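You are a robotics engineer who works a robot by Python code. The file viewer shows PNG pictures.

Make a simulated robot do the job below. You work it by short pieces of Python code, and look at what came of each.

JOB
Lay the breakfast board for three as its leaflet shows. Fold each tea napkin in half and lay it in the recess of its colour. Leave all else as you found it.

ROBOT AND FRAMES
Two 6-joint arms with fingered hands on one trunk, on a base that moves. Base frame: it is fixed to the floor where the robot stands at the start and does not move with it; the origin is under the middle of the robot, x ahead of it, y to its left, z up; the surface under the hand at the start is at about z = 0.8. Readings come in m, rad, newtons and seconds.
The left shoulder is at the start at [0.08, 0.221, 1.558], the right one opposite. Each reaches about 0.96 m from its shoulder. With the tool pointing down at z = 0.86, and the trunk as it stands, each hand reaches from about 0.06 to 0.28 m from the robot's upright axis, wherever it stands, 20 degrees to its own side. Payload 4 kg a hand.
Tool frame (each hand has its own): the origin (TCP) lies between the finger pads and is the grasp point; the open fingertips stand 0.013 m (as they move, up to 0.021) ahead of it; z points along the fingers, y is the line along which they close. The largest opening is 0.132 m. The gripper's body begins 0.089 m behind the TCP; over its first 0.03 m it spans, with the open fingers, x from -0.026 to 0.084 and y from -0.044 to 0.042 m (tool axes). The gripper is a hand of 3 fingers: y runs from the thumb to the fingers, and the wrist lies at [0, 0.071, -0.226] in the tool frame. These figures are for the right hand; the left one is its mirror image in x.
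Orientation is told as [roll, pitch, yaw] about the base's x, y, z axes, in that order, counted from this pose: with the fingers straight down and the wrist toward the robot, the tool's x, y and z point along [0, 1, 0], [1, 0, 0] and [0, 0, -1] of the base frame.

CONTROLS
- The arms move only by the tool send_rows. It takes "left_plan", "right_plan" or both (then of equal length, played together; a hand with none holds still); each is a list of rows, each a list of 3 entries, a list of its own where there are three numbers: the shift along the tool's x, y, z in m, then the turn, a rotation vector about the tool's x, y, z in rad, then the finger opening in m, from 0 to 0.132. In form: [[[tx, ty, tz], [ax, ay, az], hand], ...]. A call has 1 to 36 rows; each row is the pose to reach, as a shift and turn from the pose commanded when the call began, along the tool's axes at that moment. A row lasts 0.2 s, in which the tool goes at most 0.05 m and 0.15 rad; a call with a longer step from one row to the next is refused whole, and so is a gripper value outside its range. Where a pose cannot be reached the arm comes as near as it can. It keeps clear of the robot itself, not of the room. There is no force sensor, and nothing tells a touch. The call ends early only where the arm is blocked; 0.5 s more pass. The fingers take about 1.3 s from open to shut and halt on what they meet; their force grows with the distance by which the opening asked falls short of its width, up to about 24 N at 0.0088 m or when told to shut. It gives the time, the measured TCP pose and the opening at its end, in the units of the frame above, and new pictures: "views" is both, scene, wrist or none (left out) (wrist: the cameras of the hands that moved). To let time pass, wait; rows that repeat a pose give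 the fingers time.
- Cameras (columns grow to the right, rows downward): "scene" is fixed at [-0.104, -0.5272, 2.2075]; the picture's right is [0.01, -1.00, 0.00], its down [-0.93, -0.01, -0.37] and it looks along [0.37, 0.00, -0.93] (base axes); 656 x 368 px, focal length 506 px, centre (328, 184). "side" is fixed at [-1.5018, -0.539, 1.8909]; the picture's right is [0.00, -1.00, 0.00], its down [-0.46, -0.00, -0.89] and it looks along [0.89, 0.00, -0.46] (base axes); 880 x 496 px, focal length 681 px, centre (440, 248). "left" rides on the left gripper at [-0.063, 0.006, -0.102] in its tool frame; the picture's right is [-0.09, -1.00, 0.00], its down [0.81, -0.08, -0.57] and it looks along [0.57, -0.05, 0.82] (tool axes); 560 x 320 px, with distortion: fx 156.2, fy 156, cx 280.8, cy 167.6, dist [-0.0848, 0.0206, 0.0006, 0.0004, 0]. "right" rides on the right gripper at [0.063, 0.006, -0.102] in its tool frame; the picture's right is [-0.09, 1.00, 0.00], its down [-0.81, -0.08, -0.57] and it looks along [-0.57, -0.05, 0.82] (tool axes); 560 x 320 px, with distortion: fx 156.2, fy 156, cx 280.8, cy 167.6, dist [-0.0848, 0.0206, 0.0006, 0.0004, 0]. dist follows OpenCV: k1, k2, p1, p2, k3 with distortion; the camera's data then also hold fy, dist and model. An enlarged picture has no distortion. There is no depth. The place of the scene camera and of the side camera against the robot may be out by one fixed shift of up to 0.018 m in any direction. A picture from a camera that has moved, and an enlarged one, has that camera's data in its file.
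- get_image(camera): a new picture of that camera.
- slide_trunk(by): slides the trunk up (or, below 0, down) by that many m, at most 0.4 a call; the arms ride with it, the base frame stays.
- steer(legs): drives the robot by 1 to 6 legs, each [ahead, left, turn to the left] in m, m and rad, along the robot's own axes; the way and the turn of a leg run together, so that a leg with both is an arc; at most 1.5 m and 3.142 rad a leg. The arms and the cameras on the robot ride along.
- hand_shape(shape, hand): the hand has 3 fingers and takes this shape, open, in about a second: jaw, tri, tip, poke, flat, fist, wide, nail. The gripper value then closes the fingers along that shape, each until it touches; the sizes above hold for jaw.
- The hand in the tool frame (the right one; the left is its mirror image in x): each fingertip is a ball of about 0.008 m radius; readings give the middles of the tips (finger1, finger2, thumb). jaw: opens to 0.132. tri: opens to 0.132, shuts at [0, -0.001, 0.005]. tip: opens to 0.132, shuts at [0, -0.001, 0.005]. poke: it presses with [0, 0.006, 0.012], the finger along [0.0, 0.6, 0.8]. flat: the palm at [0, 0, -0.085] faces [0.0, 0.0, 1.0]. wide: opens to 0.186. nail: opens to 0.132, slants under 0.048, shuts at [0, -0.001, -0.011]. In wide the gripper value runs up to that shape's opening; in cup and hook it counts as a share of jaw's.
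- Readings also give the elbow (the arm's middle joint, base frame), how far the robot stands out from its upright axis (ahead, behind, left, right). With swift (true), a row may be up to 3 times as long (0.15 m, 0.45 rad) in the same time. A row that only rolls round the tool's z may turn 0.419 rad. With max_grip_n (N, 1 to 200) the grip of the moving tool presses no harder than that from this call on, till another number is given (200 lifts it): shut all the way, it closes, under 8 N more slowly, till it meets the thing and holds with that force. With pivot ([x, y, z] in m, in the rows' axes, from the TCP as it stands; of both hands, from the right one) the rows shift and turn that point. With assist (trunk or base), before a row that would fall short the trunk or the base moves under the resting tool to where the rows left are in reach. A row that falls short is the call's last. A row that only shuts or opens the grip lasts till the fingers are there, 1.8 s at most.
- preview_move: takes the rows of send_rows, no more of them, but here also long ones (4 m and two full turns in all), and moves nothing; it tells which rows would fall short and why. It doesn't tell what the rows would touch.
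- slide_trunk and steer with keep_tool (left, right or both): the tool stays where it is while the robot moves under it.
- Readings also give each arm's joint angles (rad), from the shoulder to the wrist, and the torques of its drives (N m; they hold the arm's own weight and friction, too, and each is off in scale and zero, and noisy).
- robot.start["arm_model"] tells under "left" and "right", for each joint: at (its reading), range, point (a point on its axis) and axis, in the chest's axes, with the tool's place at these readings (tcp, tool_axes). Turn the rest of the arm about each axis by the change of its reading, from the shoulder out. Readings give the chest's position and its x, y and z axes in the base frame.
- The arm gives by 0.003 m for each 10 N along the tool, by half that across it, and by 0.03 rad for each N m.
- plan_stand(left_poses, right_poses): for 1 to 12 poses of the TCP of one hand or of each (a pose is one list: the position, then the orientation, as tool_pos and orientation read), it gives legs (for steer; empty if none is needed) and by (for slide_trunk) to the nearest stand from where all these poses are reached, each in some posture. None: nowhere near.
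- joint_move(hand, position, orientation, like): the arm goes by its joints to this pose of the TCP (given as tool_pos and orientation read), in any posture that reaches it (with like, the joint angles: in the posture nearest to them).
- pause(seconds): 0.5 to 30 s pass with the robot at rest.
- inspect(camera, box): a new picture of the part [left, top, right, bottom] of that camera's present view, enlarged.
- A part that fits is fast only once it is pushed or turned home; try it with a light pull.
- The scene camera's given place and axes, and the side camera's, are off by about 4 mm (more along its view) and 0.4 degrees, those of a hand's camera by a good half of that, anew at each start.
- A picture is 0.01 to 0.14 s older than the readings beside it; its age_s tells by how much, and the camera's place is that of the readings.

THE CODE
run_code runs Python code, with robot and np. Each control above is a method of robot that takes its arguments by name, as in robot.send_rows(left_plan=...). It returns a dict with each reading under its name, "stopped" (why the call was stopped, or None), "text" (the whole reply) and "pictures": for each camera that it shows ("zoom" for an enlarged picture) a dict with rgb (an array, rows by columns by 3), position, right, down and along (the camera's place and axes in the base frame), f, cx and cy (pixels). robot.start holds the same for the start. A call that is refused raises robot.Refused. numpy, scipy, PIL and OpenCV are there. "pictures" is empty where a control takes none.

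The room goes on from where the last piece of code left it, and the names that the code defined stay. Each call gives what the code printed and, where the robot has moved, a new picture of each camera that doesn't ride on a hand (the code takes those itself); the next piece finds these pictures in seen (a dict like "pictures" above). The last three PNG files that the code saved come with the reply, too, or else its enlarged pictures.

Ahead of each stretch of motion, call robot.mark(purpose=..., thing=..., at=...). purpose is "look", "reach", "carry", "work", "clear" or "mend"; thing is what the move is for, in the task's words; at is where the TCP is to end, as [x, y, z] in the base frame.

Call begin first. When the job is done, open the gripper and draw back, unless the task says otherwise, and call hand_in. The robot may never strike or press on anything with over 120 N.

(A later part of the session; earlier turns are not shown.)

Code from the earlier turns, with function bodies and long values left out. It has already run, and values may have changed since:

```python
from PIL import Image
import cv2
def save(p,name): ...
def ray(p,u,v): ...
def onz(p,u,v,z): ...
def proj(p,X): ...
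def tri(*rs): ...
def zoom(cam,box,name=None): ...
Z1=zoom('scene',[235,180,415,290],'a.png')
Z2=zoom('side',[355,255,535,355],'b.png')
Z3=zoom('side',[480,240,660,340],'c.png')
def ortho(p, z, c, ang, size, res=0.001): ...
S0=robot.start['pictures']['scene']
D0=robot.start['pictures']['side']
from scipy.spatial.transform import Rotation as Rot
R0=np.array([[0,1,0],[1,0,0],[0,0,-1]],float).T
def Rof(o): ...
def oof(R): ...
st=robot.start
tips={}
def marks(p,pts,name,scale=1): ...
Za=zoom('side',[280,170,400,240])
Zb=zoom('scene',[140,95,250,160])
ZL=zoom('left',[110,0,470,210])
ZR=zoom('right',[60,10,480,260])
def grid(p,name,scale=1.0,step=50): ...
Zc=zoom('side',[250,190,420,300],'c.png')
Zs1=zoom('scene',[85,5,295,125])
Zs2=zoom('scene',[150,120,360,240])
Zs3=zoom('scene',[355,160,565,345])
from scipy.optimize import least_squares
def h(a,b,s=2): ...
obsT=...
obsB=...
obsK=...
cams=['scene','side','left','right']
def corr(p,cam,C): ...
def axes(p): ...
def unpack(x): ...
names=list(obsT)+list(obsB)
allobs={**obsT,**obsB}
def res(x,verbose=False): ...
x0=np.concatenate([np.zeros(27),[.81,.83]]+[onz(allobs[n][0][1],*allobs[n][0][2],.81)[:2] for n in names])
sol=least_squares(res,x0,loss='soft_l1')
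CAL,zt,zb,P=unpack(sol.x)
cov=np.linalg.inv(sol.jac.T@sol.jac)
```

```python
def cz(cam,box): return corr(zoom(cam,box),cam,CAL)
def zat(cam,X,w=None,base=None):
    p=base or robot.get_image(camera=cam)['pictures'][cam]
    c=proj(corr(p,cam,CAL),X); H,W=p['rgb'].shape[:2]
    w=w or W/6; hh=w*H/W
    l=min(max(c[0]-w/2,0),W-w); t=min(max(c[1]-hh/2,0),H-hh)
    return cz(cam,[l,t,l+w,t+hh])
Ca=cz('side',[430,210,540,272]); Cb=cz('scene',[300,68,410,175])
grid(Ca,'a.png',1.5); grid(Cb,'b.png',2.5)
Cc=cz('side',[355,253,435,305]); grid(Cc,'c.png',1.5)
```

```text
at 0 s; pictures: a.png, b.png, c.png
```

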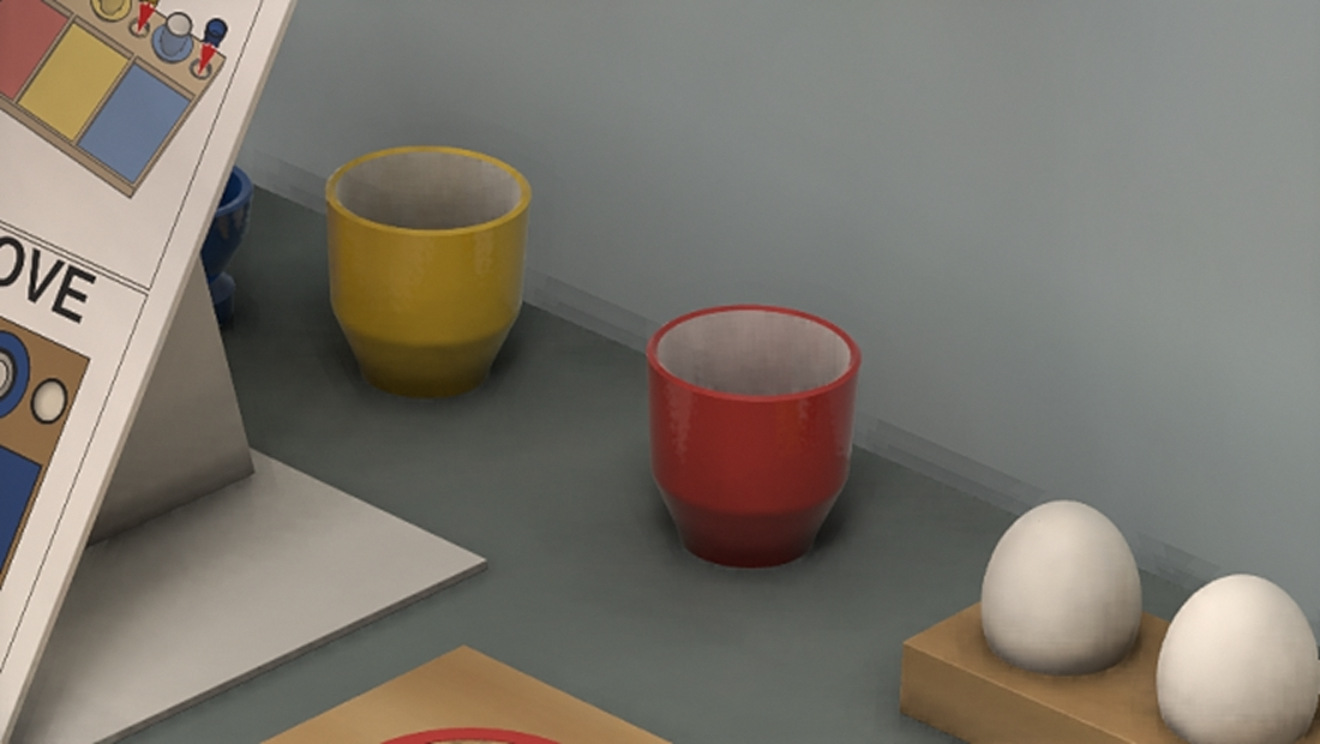

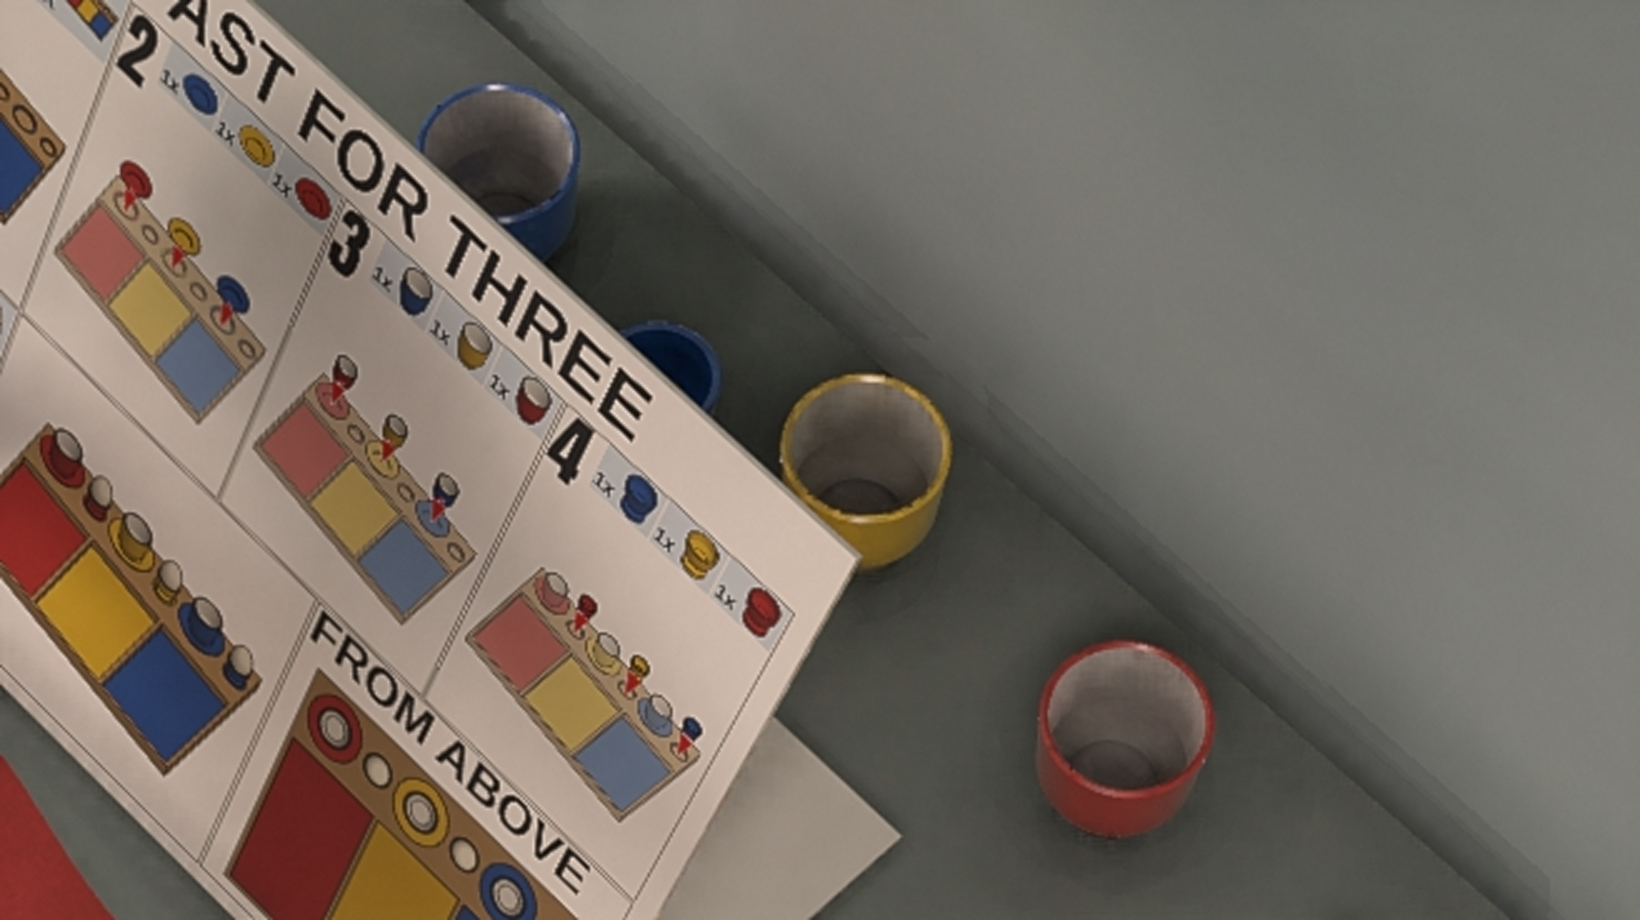

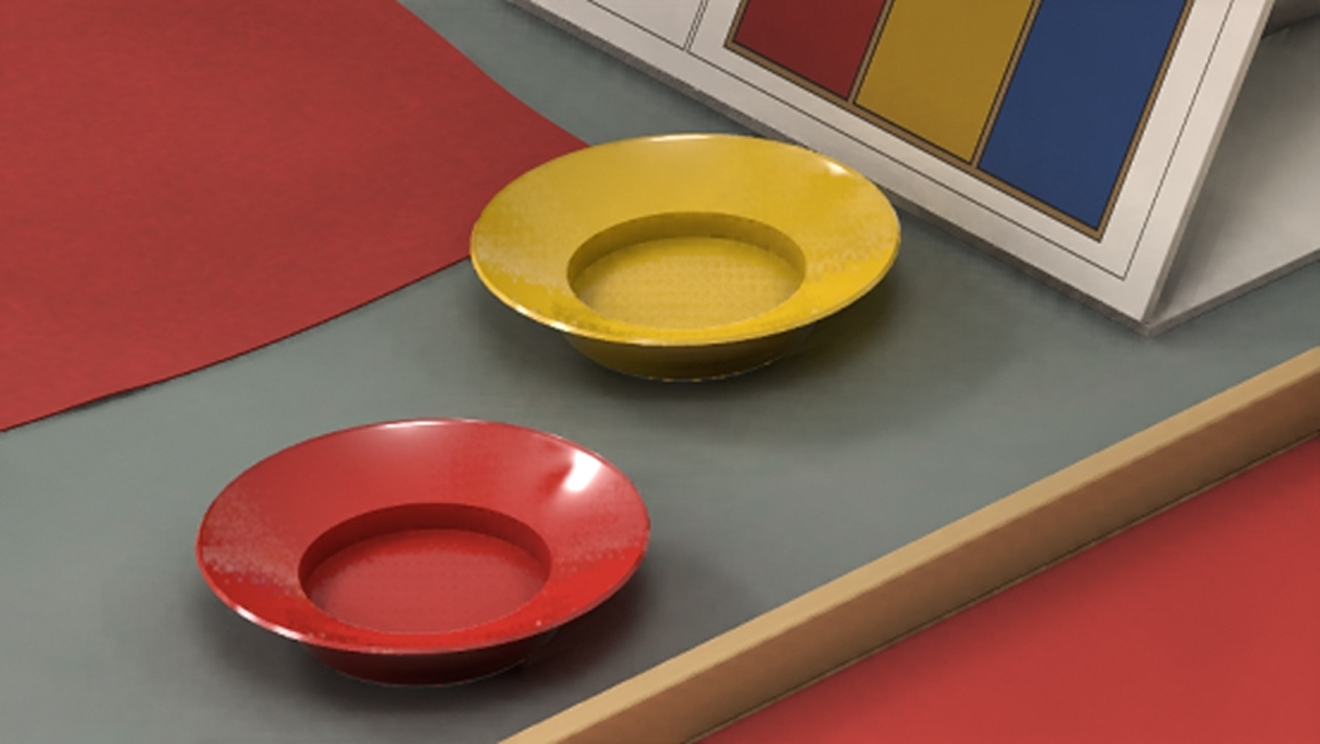

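```python
Cd=cz('side',[500,245,615,325]); grid(Cd,'a.png',1.75)
Ce=cz('scene',[395,170,515,300]); grid(Ce,'b.png',2.5)
Cf=cz('scene',[230,180,340,270]); grid(Cf,'c.png',2.5)
```

```text
at 0 s; pictures: a.png, b.png, c.png
```

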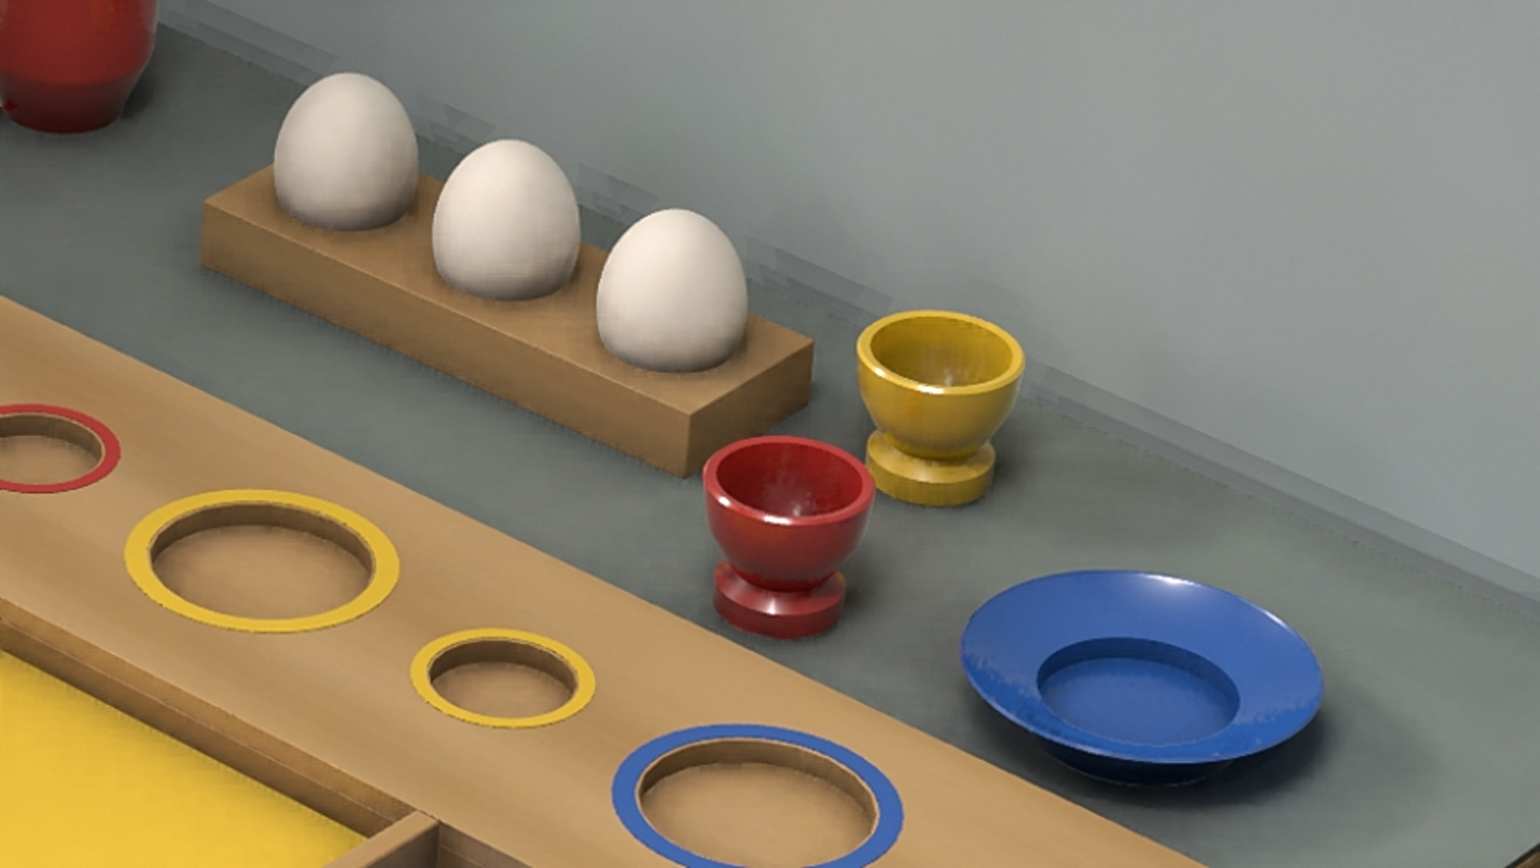

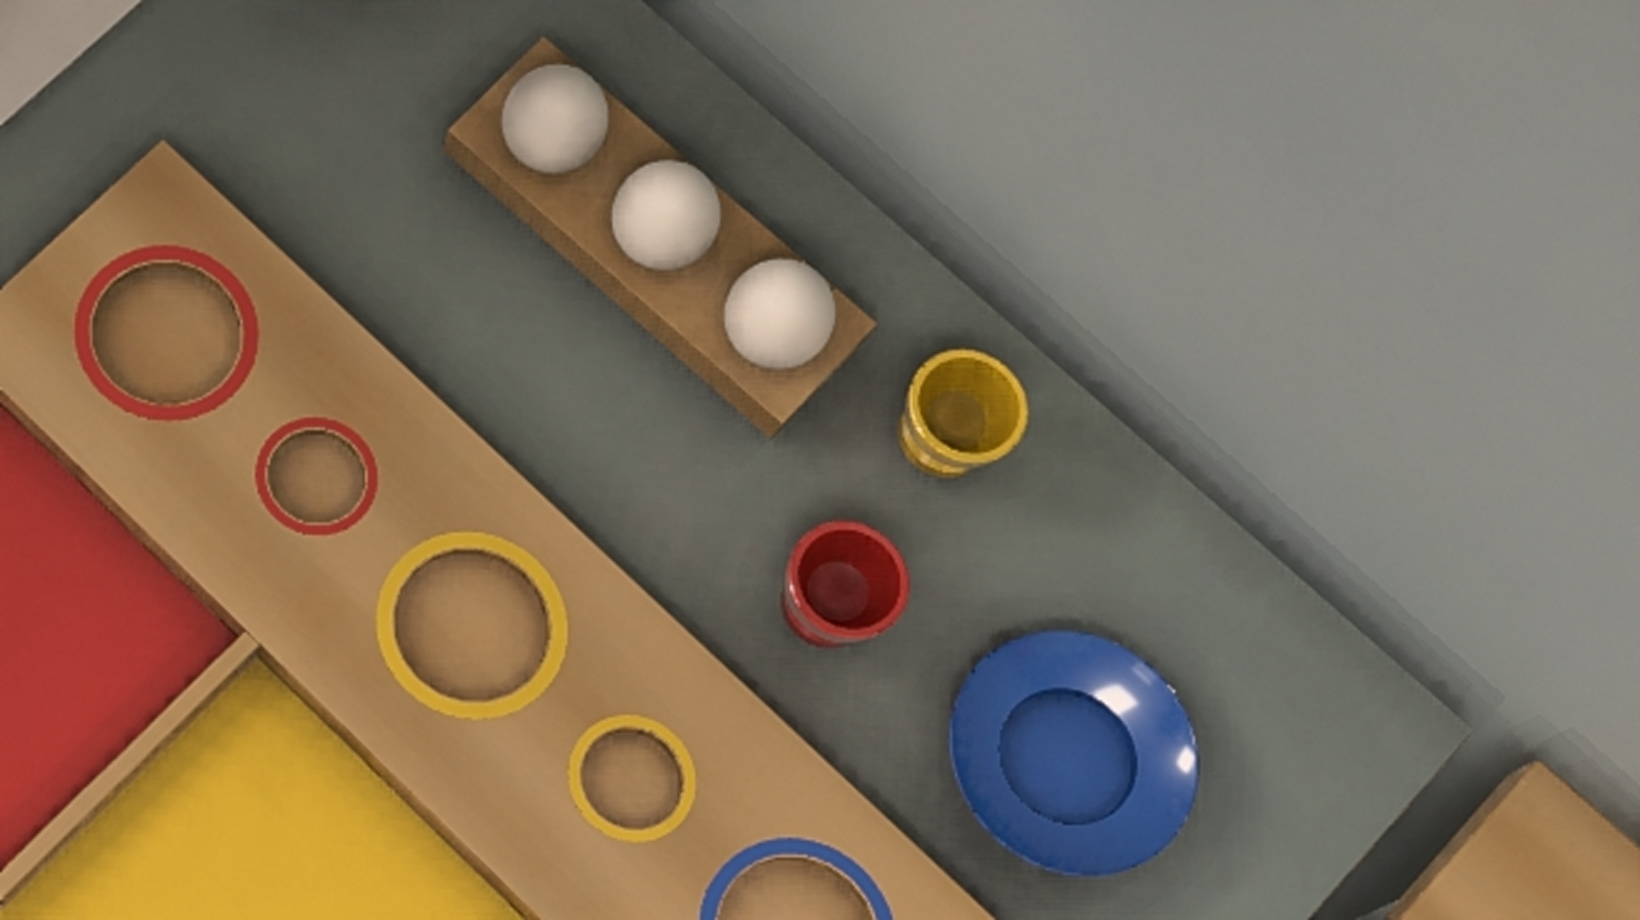

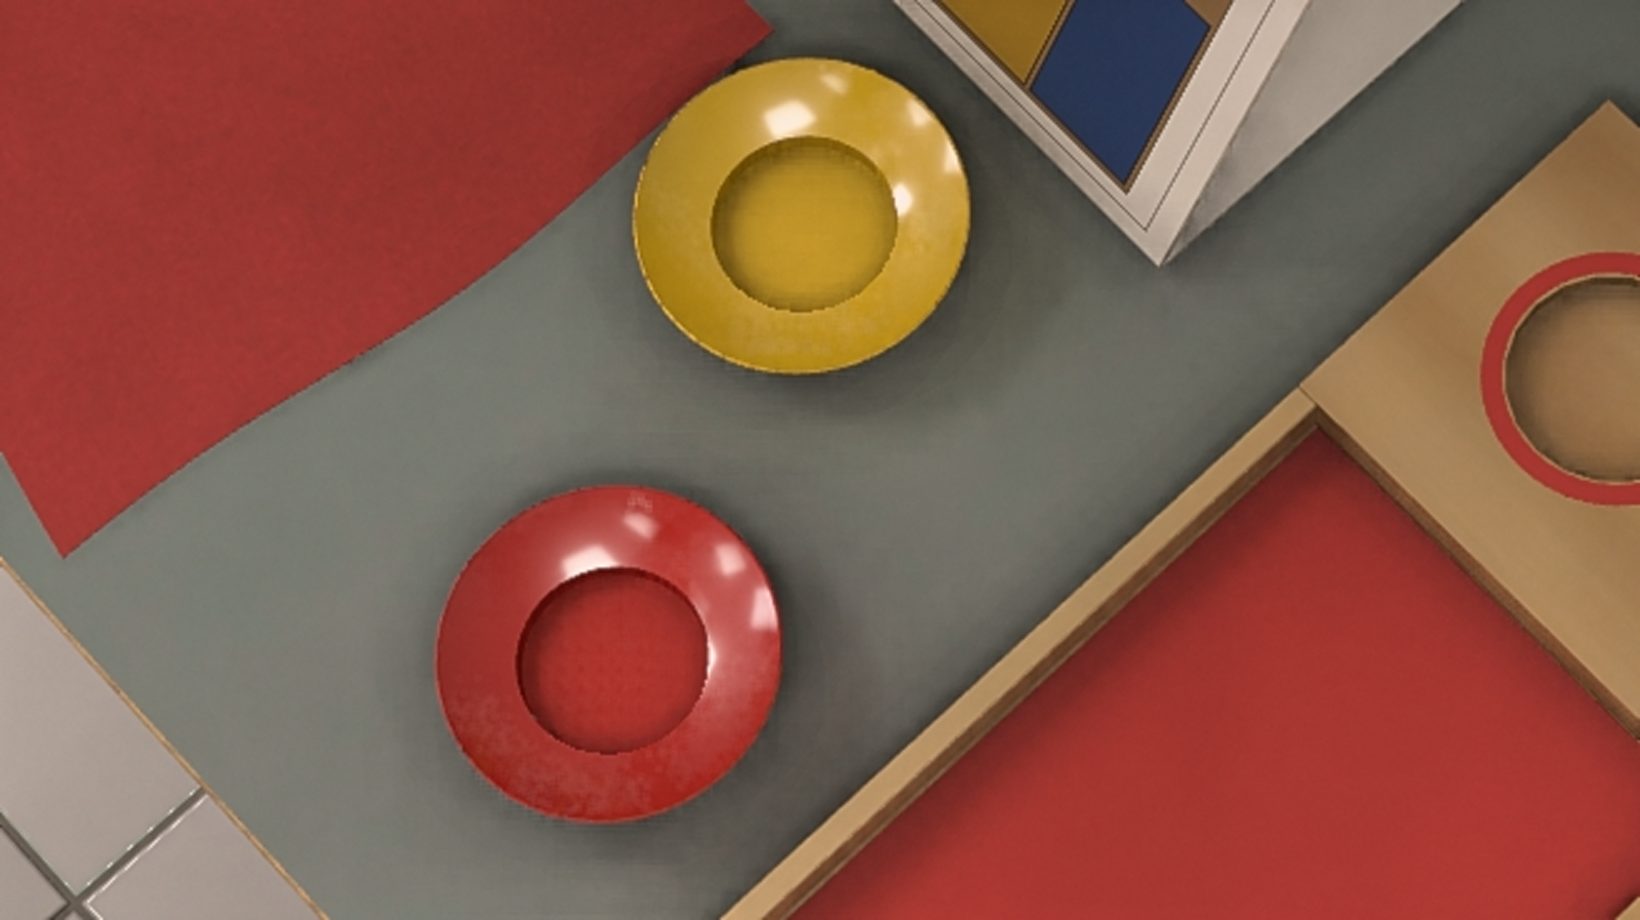

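```python
TH=np.radians(44.69); U=np.array([np.cos(TH),np.sin(TH),0]); V=np.array([np.sin(TH),-np.cos(TH),0]); ZZ=np.array([0,0,1.])
def uvz(X): X=np.asarray(X); return np.stack([X@U,X@V,X[...,2]],-1)
def xyz(u,v,z): return u*U+v*V+z*ZZ
ang=np.linspace(0,2*np.pi,180)
def circ(x,y,z,r): return np.stack([x+r*np.cos(ang),y+r*np.sin(ang),z+0*ang],-1)
def fitc(obs,fix={},init=None):
    # obs: (pic,scale,[l,r,t,b])
    keys=[k for k in 'xyzr' if k not in fix]
    p,s,b=obs[0]
    if init is None:
        c=onz(p,(b[0]+b[1])/2/s,(b[2]+b[3])/2/s,fix.get('z',.83)); init=dict(x=c[0],y=c[1],z=c[2],r=.03)
    def f(q):
        d={**fix,**dict(zip(keys,q))}; r=[]
        for p,s,b in obs:
            uv=proj(p,circ(d['x'],d['y'],d['z'],d['r']))*s
            e=[uv[:,0].min(),uv[:,0].max(),uv[:,1].min(),uv[:,1].max()]
            r+=[(a-c)/s for a,c in zip(e,b) if c is not None]
        return r
    so=least_squares(f,[init[k] for k in keys]); d={**fix,**dict(zip(keys,so.x))}
    return np.array([d[k] for k in 'xyzr']),np.abs(so.fun).max()
M={}
def m(n,obs,**k):
    c,e=fitc(obs,**k); M[n]=c; print(n,c,'uv',uvz(c[:3])[:2],'err',round(e,1))
m('sY',[(Cf,2.5,[633,970,57,375]),(Cc,1.5,[470,901,133,346])])
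m('sR',[(Cf,2.5,[435,782,485,824]),(Cc,1.5,[196,651,418,654])])
m('sB',[(Ce,2.5,[950,1198,630,876]),(Cd,1.75,[961,1324,570,763])])
m('sYin',[(Cf,2.5,[710,898,136,312]),(Cc,1.5,[567,807,211,329])])
m('sRin',[(Cf,2.5,[516,709,567,754]),(Cc,1.5,[299,552,503,634])])
m('cY',[(Cb,2.5,[780,952,373,524]),(Ca,1.5,[326,532,146,236])])
m('cR',[(Cb,2.5,[1039,1215,641,799]),(Ca,1.5,[647,861,305,402])])
m('cB',[(Cb,2.5,[417,580,83,224])],fix={'z':M['cY'][2]})
m('eY',[(Ce,2.5,[908,1028,349,464]),(Cd,1.75,[856,1025,310,396])])
m('eR',[(Ce,2.5,[787,910,521,640]),(Cd,1.75,[703,876,436,526])])
m('eB',[(Cb,2.5,[None,721,320,None]),(Ca,1.5,[None,254,None,None])],fix={'z':M['eY'][2],'r':M['eY'][3]},init=dict(x=.72,y=-.55))
def fx(n,z): return dict(x=M[n][0],y=M[n][1],z=z)
I=dict(x=.3,y=-.7,z=.81,r=.02)
m('sRfoot',[(Cc,1.5,[None,None,None,686])],fix=fx('sR',.8),init=I)
m('sYfoot',[(Cc,1.5,[None,None,None,381])],fix=fx('sY',.8),init=I)
m('cRfoot',[(Ca,1.5,[683,813,None,567])],fix=dict(z=.8),init=dict(x=.5,y=-.7,r=.02))
m('cYfoot',[(Ca,1.5,[362,488,None,397])],fix=dict(z=.8),init=dict(x=.6,y=-.6,r=.02))
m('eRfoot',[(Cd,1.75,[713,844,None,638])],fix=dict(z=.8),init=dict(x=.25,y=-.9,r=.02))
m('holeY',[(Ce,2.5,[394,550,548,702]),(Cd,1.75,[150,375,502,617])])
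m('holey',[(Ce,2.5,[581,683,728,829]),(Cd,1.75,[428,578,638,718])])
m('holeR',[(Ce,2.5,[91,242,261,405])],fix=dict(z=.825))
m('holer',[(Ce,2.5,[267,367,428,524])],fix=dict(z=.825))
m('holeYbot',[(Cd,1.75,[None,None,527,None])],fix=dict(x=M['holeY'][0],y=M['holeY'][1],r=M['holeY'][3]),init=I)
m('holeybot',[(Cd,1.75,[None,None,663,None])],fix=dict(x=M['holey'][0],y=M['holey'][1],r=M['holey'][3]),init=I)
m('sRinbot',[(Cc,1.5,[None,None,529,None])],fix=dict(x=M['sRin'][0],y=M['sRin'][1],r=M['sRin'][3]),init=I)
for n,a,b in [('egg1',(555.5,119),(346,160)),('egg2',(666,215),(506,229)),('egg3',(780,314),(672,301)),('tray nl',(449,131),(205,203)),('tray nr',(780,425),(690,416)),('tray fr',(877,323),(814,341))]:
    X,e=tri(ray(Ce,*h(*a,2.5)),ray(Cd,*h(*b,1.75))); M[n]=X; print(n,X,uvz(X),np.round(e,4))
d=np.linalg.norm(M['egg2']-Cd['position']); print('egg dia',(581-432)/1.75/Cd['f']*((M['egg2']-Cd['position'])@Cd['along']))
for z in [.86,.865,.87]: print(z,proj(Cd,[*M['egg2'][:2],z])*1.75)
for n,xy in zip(names,P): print(n,uvz([*xy,0])[:2])
```

```text
sY [ 0.4081 -0.3895  0.8219  0.0481] uv [0.0162 0.5639] err 0.9
sR [ 0.279  -0.3421  0.8222  0.048 ] uv [-0.0422  0.4394] err 0.7
sB [ 0.1938 -0.9697  0.8225  0.0478] uv [-0.5442  0.8257] err 0.5
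sYin [ 0.4083 -0.3895  0.8137  0.0268] uv [0.0163 0.5641] err 0.3
sRin [ 0.2792 -0.3421  0.8137  0.0267] uv [-0.0421  0.4395] err 0.2
cY [ 0.6578 -0.6157  0.8584  0.0301] uv [0.0347 0.9004] err 0.6
cR [ 0.5527 -0.7035  0.8587  0.0299] uv [-0.1019  0.8888] err 0.4
cB [ 0.7782 -0.4837  0.8584  0.0297] uv [0.213  0.8911] err 0.2
eY [ 0.3272 -0.9364  0.8421  0.0237] uv [-0.426   0.8958] err 0.7
eR [ 0.2559 -0.883   0.8423  0.0236] uv [-0.4391  0.8077] err 0.4
eB [ 0.695  -0.5416  0.8421  0.0237] uv [0.1132 0.8738] err 0.6
sRfoot [ 0.279  -0.3421  0.8     0.0251] uv [-0.0422  0.4394] err 0.0
sYfoot [ 0.4081 -0.3895  0.8     0.026 ] uv [0.0162 0.5639] err 0.0
cRfoot [ 0.5539 -0.7042  0.8     0.0183] uv [-0.1014  0.8902] err 0.0
cYfoot [ 0.6587 -0.6158  0.8     0.0185] uv [0.0352 0.901 ] err 0.0
eRfoot [ 0.2603 -0.8841  0.8     0.018 ] uv [-0.4367  0.8116] err 0.0
holeY [ 0.2409 -0.738   0.8257  0.0306] uv [-0.3478  0.6941] err 0.5
holey [ 0.181  -0.7969  0.8255  0.0198] uv [-0.4318  0.6938] err 0.2
holeR [ 0.3604 -0.6199  0.825   0.0306] uv [-0.1798  0.6941] err 0.0
holer [ 0.3008 -0.679   0.825   0.0199] uv [-0.2637  0.6943] err 0.1
holeYbot [ 0.2409 -0.738   0.8173  0.0306] uv [-0.3478  0.6941] err 0.0
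holeybot [ 0.181  -0.7969  0.8177  0.0198] uv [-0.4318  0.6938] err 0.0
sRinbot [ 0.2792 -0.3421  0.8072  0.0267] uv [-0.0421  0.4395] err 0.0
egg1 [ 0.4505 -0.7806  0.8367] [-0.2287  0.8718  0.8367] [0. 0.]
egg2 [ 0.409  -0.8234  0.8363] [-0.2883  0.8731  0.8363] [0.0001 0.0001]
egg3 [ 0.3671 -0.8665  0.836 ] [-0.3484  0.8742  0.836 ] [0. 0.]
tray nl [ 0.4507 -0.7391  0.8218] [-0.1994  0.8424  0.8218] [0.0003 0.0003]
tray nr [ 0.3247 -0.8665  0.8224] [-0.3786  0.8443  0.8224] [0.0003 0.0003]
tray fr [ 0.3683 -0.9089  0.8223] [-0.3773  0.9051  0.8223] [0.0002 0.0002]
egg dia 0.04366489569508185
0.86 [511.0943 157.8301]
0.865 [512.2149 142.7167]
0.87 [513.3378 127.571 ]
rA [0.339  0.3666]
rB [0.0911 0.3493]
rC [0.0721 0.6009]
rD [0.3187 0.6178]
bC [0.376  0.6169]
bB [0.3749 0.3649]
bA [0.6223 0.3609]
bD [0.6249 0.613 ]
yA [0.6258 0.6689]
yB [0.3801 0.6566]
tA [0.6446 0.3382]
fl [-0.1203  0.7526]
nl [-0.1191  0.3449]
R [-0.18    0.6941]
r [-0.2636  0.6943]
Y [-0.3479  0.694 ]
y [-0.4314  0.6942]
B [-0.5158  0.694 ]
b [-0.5997  0.6941]
fr [-0.6311  0.7527]
at 0 s; pictures: none, as the robot has not moved
```

```python
Cg=cz('side',[340,145,480,285])
c=lambda p,cam: corr(p,cam,CAL)
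for n,a,b in [('leaf TL',(c(Zs1,'scene'),*h(1039,184)),(Cg,330,36)),('leaf TR',(Cb,*h(861,559,2.5)),(Cg,627,150)),('leaf BL',(c(Zs1,'scene'),*h(887,678)),(Cg,224,316)),('leaf BR',(c(Zs2,'scene'),*h(1046,525)),(Cg,508,463)),('base BR',(Cb,*h(902,836,2.5)),(Cg,654,396))]:
    X,e=tri(ray(*a),ray(*b)); print(n,uvz(X),np.round(e,4))
print('strut foot',uvz(onz(Ca,255/1.5,472/1.5,.803)))
print('table back', uvz(onz(c(Zs1,'scene'),*h(997,20),.8)),uvz(onz(Ce,*h(1470,735,2.5),.8)))
print('yellow C,D',uvz(onz(c(Zs1,'scene'),*h(1273,368),.801)),uvz(onz(c(Zs1,'scene'),*h(992,88),.801)))
Ch=cz('side',[365,270,615,410]); grid(Ch,'a.png',1.75)
S0c=corr(S0,'scene',CAL); D0c=corr(D0,'side',CAL)
im=ortho(S0c,.8,xyz(0,.65,0)[:2],TH-np.pi/2,(1.5,.8)); Image.fromarray(im).save('b.png')
Ci=cz('side',[0,0,440,496]); 
save(robot.get_image(camera='side')['pictures']['side'],'c.png')
```

```text
leaf TL [0.3577 0.7863 1.0636] [0.0007 0.0007]
leaf TR [-0.0626  0.7803  1.066 ] [0.0007 0.0007]
leaf BL [0.358  0.6346 0.803 ] [0.0003 0.0003]
leaf BR [-0.0612  0.6323  0.8041] [0.0003 0.0003]
base BR [-0.0636  0.8224  0.8028] [0.0003 0.0003]
strut foot [0.0195 0.8141 0.803 ]
table back [0.6453 0.9545 0.8   ] [-0.6507  0.9518  0.8   ]
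yellow C,D [0.3614 0.9073 0.801 ] [0.61   0.9207 0.801 ]
at 0 s; pictures: a.png, b.png, c.png
```

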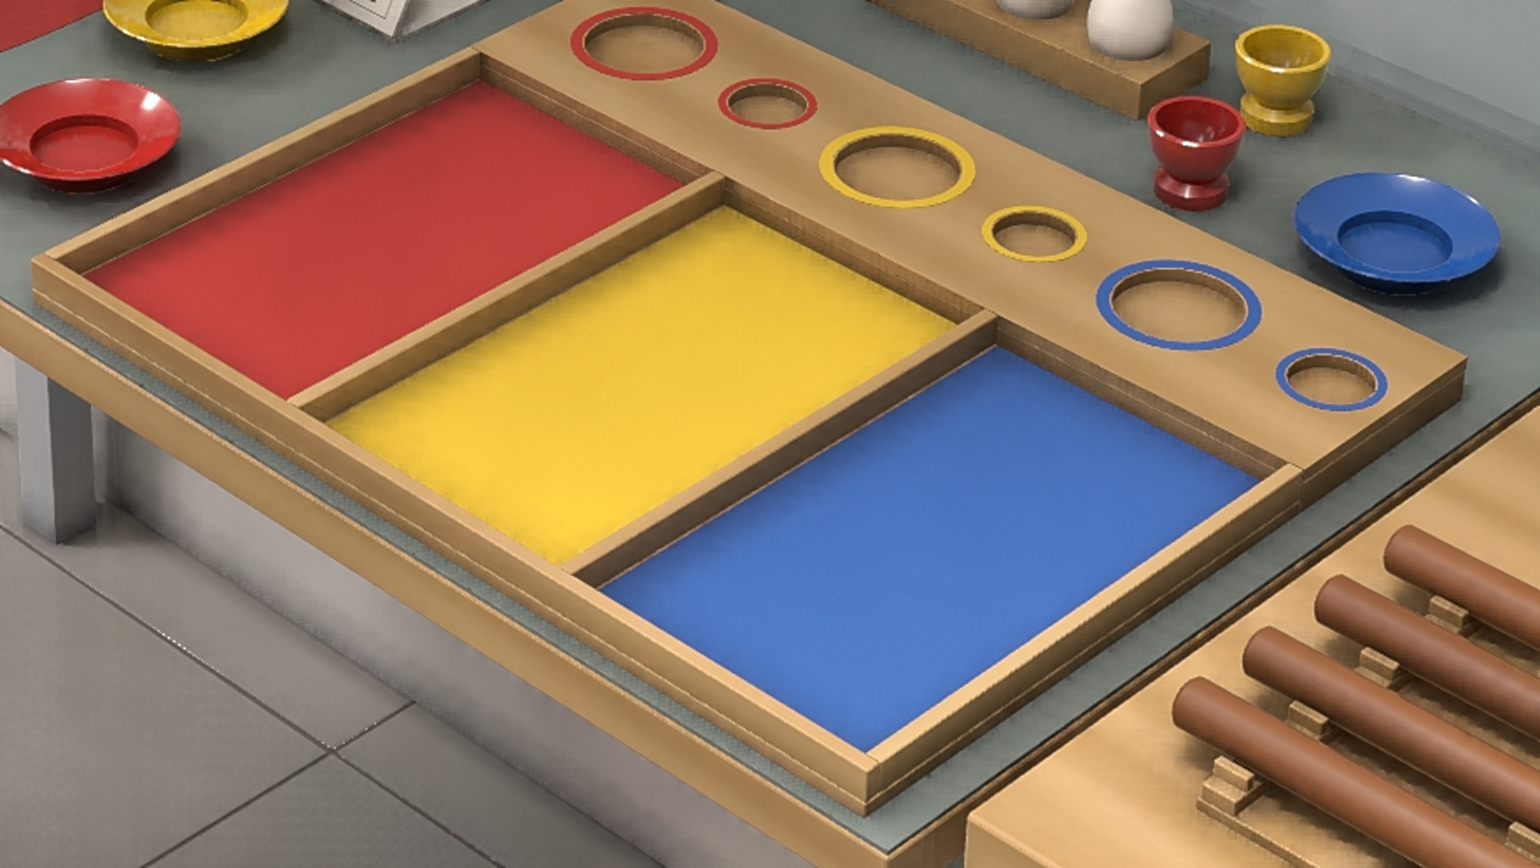

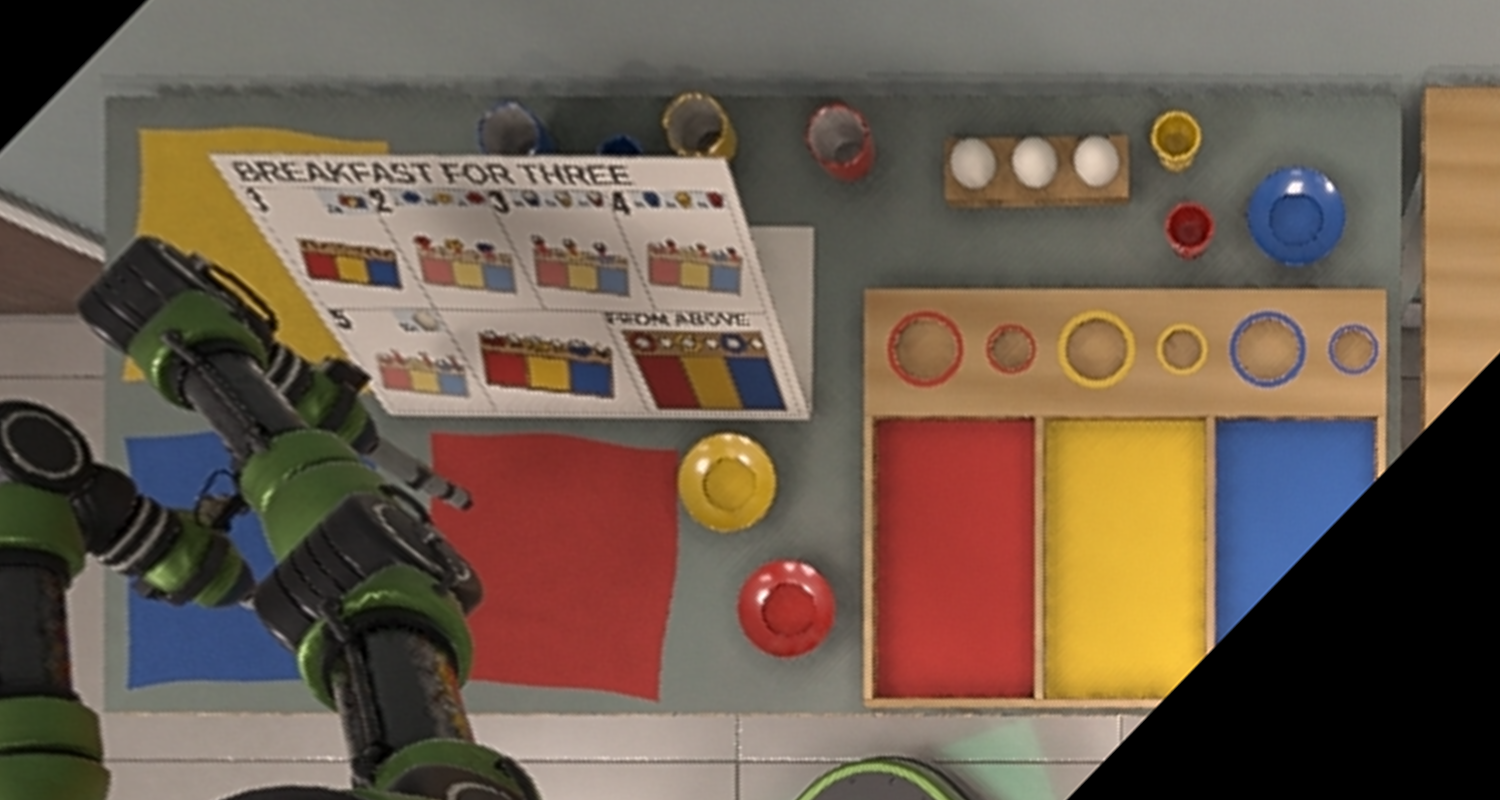

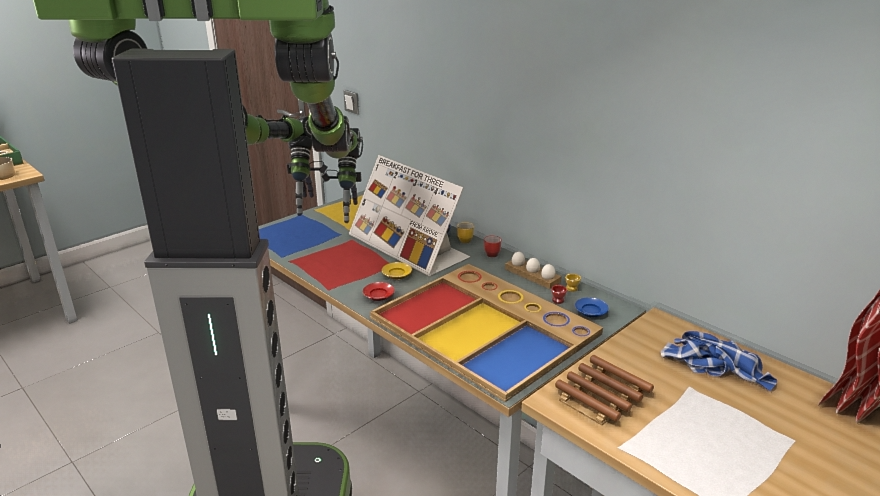

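```python
src=r'''
import numpy as np
from scipy.spatial.transform import Rotation as Rot
def rot(a,t):
    a=np.asarray(a,float);a=a/np.linalg.norm(a);K=np.array([[0,-a[2],a[1]],[a[2],0,-a[0]],[-a[1],a[0],0]])
    return np.eye(3)+np.sin(t)*K+(1-np.cos(t))*K@K
def Rz(t): c,s=np.cos(t),np.sin(t); return np.array([[c,-s,0],[s,c,0],[0,0,1.]])
def Ry(t): c,s=np.cos(t),np.sin(t); return np.array([[c,0,s],[0,1,0],[-s,0,c]])
def Rx(t): c,s=np.cos(t),np.sin(t); return np.array([[1,0,0],[0,c,-s],[0,s,c]])
# planar model of the right arm, left = mirror.  q=[q1,q2,q4,q5,q6,q7]
SH=np.array([.0745,.0006]);EL=np.array([.34,-.267]);WR=np.array([.6631,-.3852])
L1=np.linalg.norm(EL-SH);L2=np.linalg.norm(WR-EL)
A1=np.arctan2(*(EL-SH)[::-1]);A2=np.arctan2(*(WR-EL)[::-1]);AF=np.arctan2(-.238,.9713)
Q2,Q4,Q6=.67701,.64996,-2.02266
WT=np.array([0,.0707,-.2257])
RT0=np.array([[0,1,0],[1,0,.0058],[.0058,0,-1]]).T
RT0=Rot.from_matrix(RT0).as_matrix()
RFT=(Ry(-AF)@Ry(-Q6)).T@RT0   # flange->tool
LO=np.array([-1.8675,-1.152,.035,-2.862,-2.007,-3.002]);HI=np.array([1.8675,2.164,2.565,2.862,2.007,3.002])
MY=np.diag([1,-1,1.]);MX=np.diag([-1,1,1.])
def ik(hand,p,R,base,zc):
    """base=(x,y,heading). returns list of (q,pts) for both wrist branches"""
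    B=Rz(base[2]); o=np.array([base[0],base[1],zc])
    p=B.T@(p-o);R=B.T@R
    if hand=='left': p=MY@p;R=MY@R@MX
    w=p+R@WT; s=np.array([SH[0],-.2205,SH[1]]); d=w-s
    yaw=np.arctan2(d[1],d[0]); r=np.hypot(d[0],d[1]); D=np.hypot(r,d[2])
    if D>L1+L2-1e-4 or D<abs(L1-L2)+.01: return []
    b=np.pi-np.arccos((L1**2+L2**2-D*D)/(2*L1*L2))
    a1=np.arctan2(d[2],r)-np.arccos((L1**2+D*D-L2**2)/(2*L1*D)); a2=a1+b
    q2=Q2+SGN2*(a1-A1); q4=Q4+(b-(A2-A1))
    F=Rz(yaw)@Ry(-(AF+a2-A2))
    G=F.T@R@RFT.T   # = Rx(q5)Ry(-q6)Rx(q7)
    out=[]
    el=s+Rz(yaw)@np.array([L1*np.cos(a1),0,L1*np.sin(a1)])
    for sg in (1,-1):
        be=sg*np.arccos(np.clip(G[0,0],-1,1))
        q5=np.arctan2(G[1,0]*sg,-G[2,0]*sg); q7=np.arctan2(G[0,1]*sg,G[0,2]*sg)
        q=np.array([-yaw,q2,q4,q5,-be,q7])
        ax6=F@Rx(q5)@np.array([0,1,0.]); axe=F[:,1]
        P=np.array([s,el,w-F[:,0]*.29,w,w+ax6*.03,w-ax6*.03,el+axe*.025,el-axe*.025])
        if hand=='left': P=P@MY
        out.append((q,P@B.T+o))
    return out
SGN2=1
def jm(q): return np.minimum(q-LO,HI-q)
'''
open('kin.py','w').write(src); exec(src)
for hnd in ['right','left']:
    for q,P_ in ik(hnd,np.array(st[hnd+'_tool_pos']),Rof(st[hnd+'_orientation']),(0.0052,0,0),1.5568): print(hnd,q,P_[1])
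    print(st[hnd+'_joint angles'],st[hnd+'_elbow'])
# test signs with preview
r=robot.preview_move(right_plan=[[[-0.1,-0.2,0],[0,0,1.2],0.132]]); print(r['text'])
r=robot.plan_stand(right_poses=[[.279,-.342,.83,0,0,-1.57]]); print(r['text'])
# thumb shape from the hand camera (x=0 plane)
def tool_cam(hand):
    sx=1 if hand=='right' else -1
    return sx
Rr=Rof(st['right_orientation']); pr=np.array(st['right_tool_pos'])
ZRc=corr(ZR,'right',CAL)
def inplane(p,u,v,x):
    o,d=ray(p,u,v); o=Rr.T@(o-pr); d=Rr.T@d; return o+d*(x-o[0])/d[0]
for n,uv in [('thumb tip',(370,395)),('thumb j',(350,450)),('thumb j2',(335,500)),('thumb low',(345,630))]: print(n,inplane(ZRc,*h(*uv),0))
for n,uv in [('f tip',(812,328)),('f j',(835,365)),('f j2',(860,425)),('f low',(835,630))]: print(n,inplane(ZRc,*h(*uv),0.012))
print('leg',uvz(onz(D0c,372,357,0)),'base front',onz(S0c,190,292,.25),onz(S0c,257,340,.25),onz(S0c,122,340,.25))
X,e=tri(ray(S0c,224.5,315.5),ray(D0c,317.5,460));print(X,e)
```

```text
right [ 0.0018  0.6992  0.5965 -0.0006 -1.9982 -0.0009] [ 0.3511 -0.221   1.2958]
right [0.0018 0.6992 0.5965 3.141  1.9982 3.1407] [ 0.3511 -0.221   1.2958]
[0.0, 0.677, 0.0, 0.649, 0.0, -2.023, 0.0] [0.3458, -0.22, 1.2911]
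left [-0.4976  0.9019  0.3418  0.3253 -1.8709  0.4922] [0.3596 0.0685 1.3557]
left [-0.4976  0.9019  0.3418 -2.8163  1.8709 -2.6493] [0.3596 0.0685 1.3557]
[-0.499, 0.836, 0.0, 0.485, 0.335, -1.934, 0.518] [0.3457, 0.0757, 1.3344]
right hand would fall short: row 1 (row 1: joint 5 at its end (1 is at the shoulder); short by 0.222 m and 1.187 rad; no clear posture reaches the last pose from here; it does with the base -0.071 m ahead and -0.071 to the left; it does with the tool turned by [-0.105, -0.244, 0.0] rad about the base axes; with assist the robot looks for a place from which the rows are in reach)
right fingertips at the last pose, as now bent (base frame): [[0.436, -0.385, 0.939], [0.414, -0.394, 0.939], [0.371, -0.251, 0.94]]
legs: []
by: 0.0
thumb tip [ 0.     -0.074   0.0007]
thumb j [ 0.     -0.0653 -0.0281]
thumb j2 [ 0.     -0.059  -0.0463]
thumb low [ 0.     -0.0398 -0.0758]
f tip [0.012  0.0728 0.0009]
f j [ 0.012   0.0679 -0.0214]
f j2 [ 0.012   0.0601 -0.0453]
f low [ 0.012   0.0347 -0.0836]
leg [0.6008 0.8948 0.    ] base front [0.2411 0.0086 0.25  ] [ 0.0671 -0.2599  0.25  ] [0.0618 0.2409 0.25  ]
[ 0.1536 -0.1329  0.2563] [5.619323774856528e-05, 5.619323774858537e-05]
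at 0 s; pictures: scene, side
```

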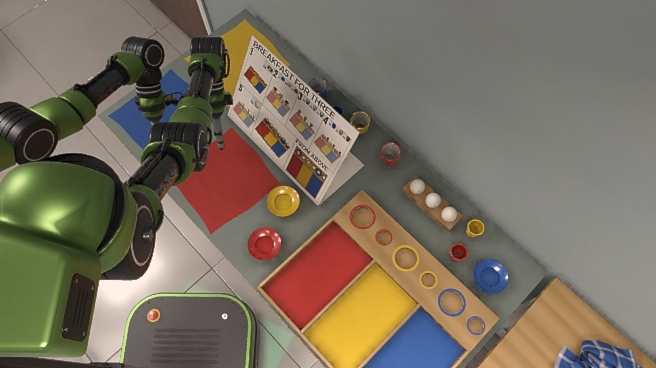

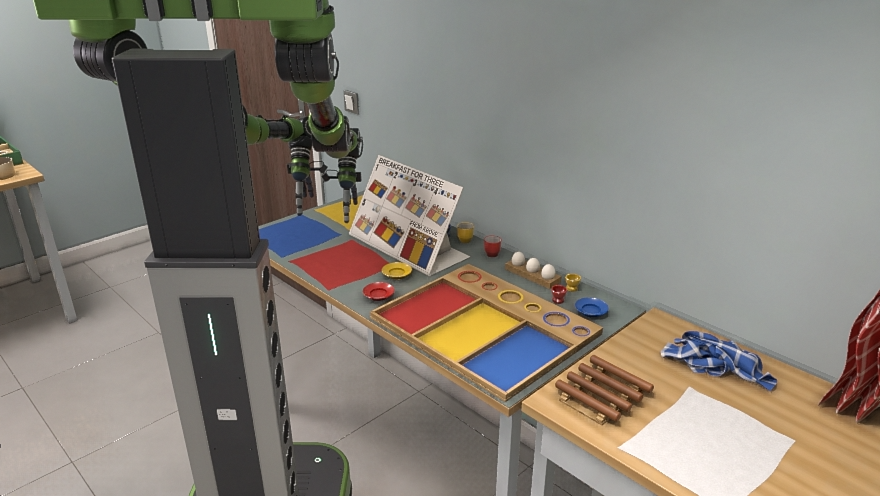

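```python
src2=r'''
HEAD=TH-np.pi/2
def Rt(yaw,tilt=0,pitch=0):
    """yaw in degrees from the table normal (left +), tilt about tool y, pitch about tool x"""
    return Rz(HEAD+np.radians(yaw))@R0@Ry(np.radians(tilt))@Rx(np.radians(pitch))
def stand(u,v,a=0): return (*xyz(u,v,0)[:2],HEAD+np.radians(a))
def hand_sph(hand,op):
    t=op/2+.008; k=.06-(.074-t)*.55; S=[]
    for x,sg in ((.012,1),(-.012,1),(0,-1)):
        S+=[[x,sg*t,.008,.008],[x,sg*(t+k)/2,-.018,.010],[x,sg*k,-.045,.013],[x,sg*(k+.03)/2,-.068,.013]]
    S+=[[0,0,-.112,.042],[0,.005,-.14,.037],[0,.025,-.172,.042],[.066,.006,-.108,.024],[-.038,0,-.12,.02]]
    S=np.array(S)
    if hand=='left': S[:,0]*=-1
    return S
def seg(a,b,r,n): return np.c_[np.linspace(a,b,n),np.full(n,r)]
def spheres(hand,p,R,P,op):
    S=hand_sph(hand,op); S[:,:3]=S[:,:3]@R.T+p
    A=np.vstack([seg(P[0],P[1],.062,7),seg(P[6],P[7],.06,2),seg(P[2],P[3],.047,12),seg(P[4],P[5],.045,2)])
    return S,A
def dbox(X,lo,hi):
    d=np.maximum(np.array(lo)-X,X-np.array(hi)); return np.linalg.norm(np.maximum(d,0),axis=1)+np.minimum(d.max(1),0)
LD=np.array([.783-.633,1.065-.803]);LL=np.linalg.norm(LD);LD=LD/LL
def dleaf(X):
    s=(X[:,1]-.633)*LD[0]+(X[:,2]-.803)*LD[1]; n=(X[:,1]-.633)*LD[1]-(X[:,2]-.803)*LD[0]
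    d1=dbox(np.c_[X[:,0],s,n],[-.063,0,-.002],[.359,LL,.005])
    e=np.array([.745-.814,1.0-.803]);el=np.linalg.norm(e);e/=el
    s=(X[:,1]-.814)*e[0]+(X[:,2]-.803)*e[1]; n=(X[:,1]-.814)*e[1]-(X[:,2]-.803)*e[0]
    return np.minimum(d1,dbox(np.c_[X[:,0],s,n],[.015,0,-.05],[.28,el,.003]))
def dcyl(X,u,v,r,zt):
    a=np.hypot(X[:,0]-u,X[:,1]-v)-r;b=X[:,2]-zt
    return np.hypot(np.maximum(a,0),np.maximum(b,0))+np.minimum(np.maximum(a,b),0)
def clear(S,A,base,zc,obs=()):
    T=np.vstack([S,A]);X=uvz(T[:,:3]);r=T[:,3]
    c={'wall':(.965-X[:,1]-r).min(),'leaf':(dleaf(X)-r).min()}
    c['table']=(dbox(X[len(S):],[-2,.337,.7],[.65,1,.89])-r[len(S):]).min()
    Xb=(T[:,:3]-[base[0],base[1],0])@Rz(base[2])
    k=np.r_[0:len(S),len(S)+4:len(T)]
    c['col']=(dbox(Xb[k],[-.17,-.11,0],[.015,.11,1.6])-r[k]).min()
    c['obj']=min([(dcyl(X,*o)-r).min() for o in obs]+[1])
    return c
def evalp(hand,P3,R,base,zc,op,obs=(),br=1):
    p=xyz(*P3); s=ik(hand,p,R,base,zc)
    if not s: return None
    q,P=s[0 if br==1 else 1]; S,A=spheres(hand,p,R,P,op)
    return q,clear(S,A,base,zc,obs),S,A
'''
open('col.py','w').write(src2); exec(src2)
OBJ={'sR':(-.0422,.4394,.048,.822),'sY':(.0162,.5639,.048,.822),'sB':(-.5442,.8257,.048,.822),
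'cR':(-.1017,.889,.03,.859),'cY':(.035,.9005,.03,.859),'cB':(.213,.891,.03,.859),
'eR':(-.439,.808,.024,.843),'eY':(-.426,.896,.024,.843),'eB':(.113,.874,.024,.843),
'g1':(-.2287,.872,.022,.866),'g2':(-.2883,.873,.022,.866),'g3':(-.3484,.874,.022,.866)}
HOLE={'R':-.1799,'r':-.2638,'Y':-.3478,'y':-.4317,'B':-.5157,'b':-.5997}; HV=.6941
def score(e):
    if e is None: return -1
    q,c=e[:2]; j=jm(q); j[2]=min(q[2]-.15,HI[2]-q[2])
    return min(c['wall'],c['leaf'],c['table'],c['col'],c['obj']+.02,j.min()*.3,(abs(q[4])-.15)*.3,.05)
yaws=np.arange(-180,180,15)
def best(hand,P3,op,obs,base,zc,tilt=0,ys=yaws):
    sc=[score(evalp(hand,P3,Rt(y,tilt),base,zc,op,obs)) for y in ys]; i=int(np.argmax(sc)); return sc[i],ys[i],sc
oth=lambda n:[o for k,o in OBJ.items() if k!=n]
import time;t0=time.time()
for n,z,op in [('cB',.853,.085),('eB',.843,.07),('cY',.853,.085)]:
  for u0 in [-.35,-.25,-.15,-.05]:
    for v0 in [.22,.28]:
      row=[]
      for zc in [1.38,1.44,1.5,1.56]:
        s,y,_=best('left',(*OBJ[n][:2],z),op,oth(n),stand(u0,v0),zc); row.append((round(s,3),int(y)))
      print(n,u0,v0,row)
print(time.time()-t0)
```

```text
cB -0.35 0.22 [(np.float64(-0.021), -105), (np.float64(-0.014), -135), (-1, -180), (-1, -180)]
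cB -0.35 0.28 [(np.float64(-0.016), -60), (np.float64(0.006), -75), (np.float64(-0.005), -120), (-1, -180)]
cB -0.25 0.22 [(np.float64(-0.018), -75), (np.float64(0.002), -90), (np.float64(-0.011), -135), (-1, -180)]
cB -0.25 0.28 [(np.float64(-0.017), 75), (np.float64(-0.01), -60), (np.float64(0.009), -75), (np.float64(0.003), -120)]
cB -0.15 0.22 [(np.float64(-0.015), 75), (np.float64(0.006), -75), (np.float64(0.005), -105), (-1, -180)]
cB -0.15 0.28 [(np.float64(-0.036), 60), (np.float64(-0.015), 75), (np.float64(0.003), -75), (np.float64(0.006), -105)]
cB -0.05 0.22 [(np.float64(-0.013), 60), (np.float64(0.001), -75), (np.float64(0.0), -105), (np.float64(-0.013), -150)]
cB -0.05 0.28 [(np.float64(-0.037), -180), (np.float64(-0.015), 60), (np.float64(0.001), -75), (np.float64(0.003), -105)]
eB -0.35 0.22 [(np.float64(-0.02), -60), (np.float64(-0.018), -90), (np.float64(-0.019), -120), (-1, -180)]
eB -0.35 0.28 [(np.float64(-0.018), 45), (np.float64(-0.008), -45), (np.float64(-0.002), -75), (np.float64(-0.016), -120)]
eB -0.25 0.22 [(np.float64(-0.01), 60), (np.float64(-0.005), 90), (np.float64(-0.015), -105), (np.float64(-0.031), -165)]
eB -0.25 0.28 [(np.float64(-0.04), -45), (np.float64(-0.015), 45), (np.float64(0.001), -60), (np.float64(0.005), -90)]
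eB -0.15 0.22 [(np.float64(-0.017), -30), (np.float64(0.001), -60), (np.float64(-0.012), 105), (np.float64(-0.029), -150)]
eB -0.15 0.28 [(np.float64(-0.04), -45), (np.float64(-0.02), 30), (np.float64(0.001), 60), (np.float64(0.002), -90)]
eB -0.05 0.22 [(np.float64(-0.017), 30), (np.float64(0.001), 60), (np.float64(-0.01), -105), (np.float64(-0.029), 150)]
eB -0.05 0.28 [(np.float64(-0.04), 45), (np.float64(-0.021), 30), (np.float64(-0.0), -60), (np.float64(0.001), 90)]
cY -0.35 0.22 [(np.float64(-0.018), -60), (np.float64(-0.003), -90), (np.float64(-0.001), -120), (-1, -180)]
cY -0.35 0.28 [(np.float64(-0.026), 60), (np.float64(-0.018), -60), (np.float64(-0.002), -75), (np.float64(0.002), -120)]
cY -0.25 0.22 [(np.float64(-0.018), -60), (np.float64(-0.008), -90), (np.float64(-0.007), -120), (-1, -180)]
cY -0.25 0.28 [(np.float64(-0.037), -45), (np.float64(-0.018), -60), (np.float64(-0.005), -75), (np.float64(0.008), -105)]
cY -0.15 0.22 [(np.float64(-0.02), 60), (np.float64(-0.002), -90), (np.float64(-0.002), -120), (-1, -180)]
cY -0.15 0.28 [(np.float64(-0.037), 45), (np.float64(-0.02), 60), (np.float64(-0.001), -90), (np.float64(0.002), -120)]
cY -0.05 0.22 [(np.float64(-0.017), -90), (np.float64(0.003), -105), (np.float64(-0.013), 135), (-1, -180)]
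cY -0.05 0.28 [(np.float64(-0.032), -60), (np.float64(-0.01), -75), (np.float64(0.003), -90), (np.float64(-0.001), -135)]
0.9594216346740723
at 0 s; pictures: none, as the robot has not moved
```

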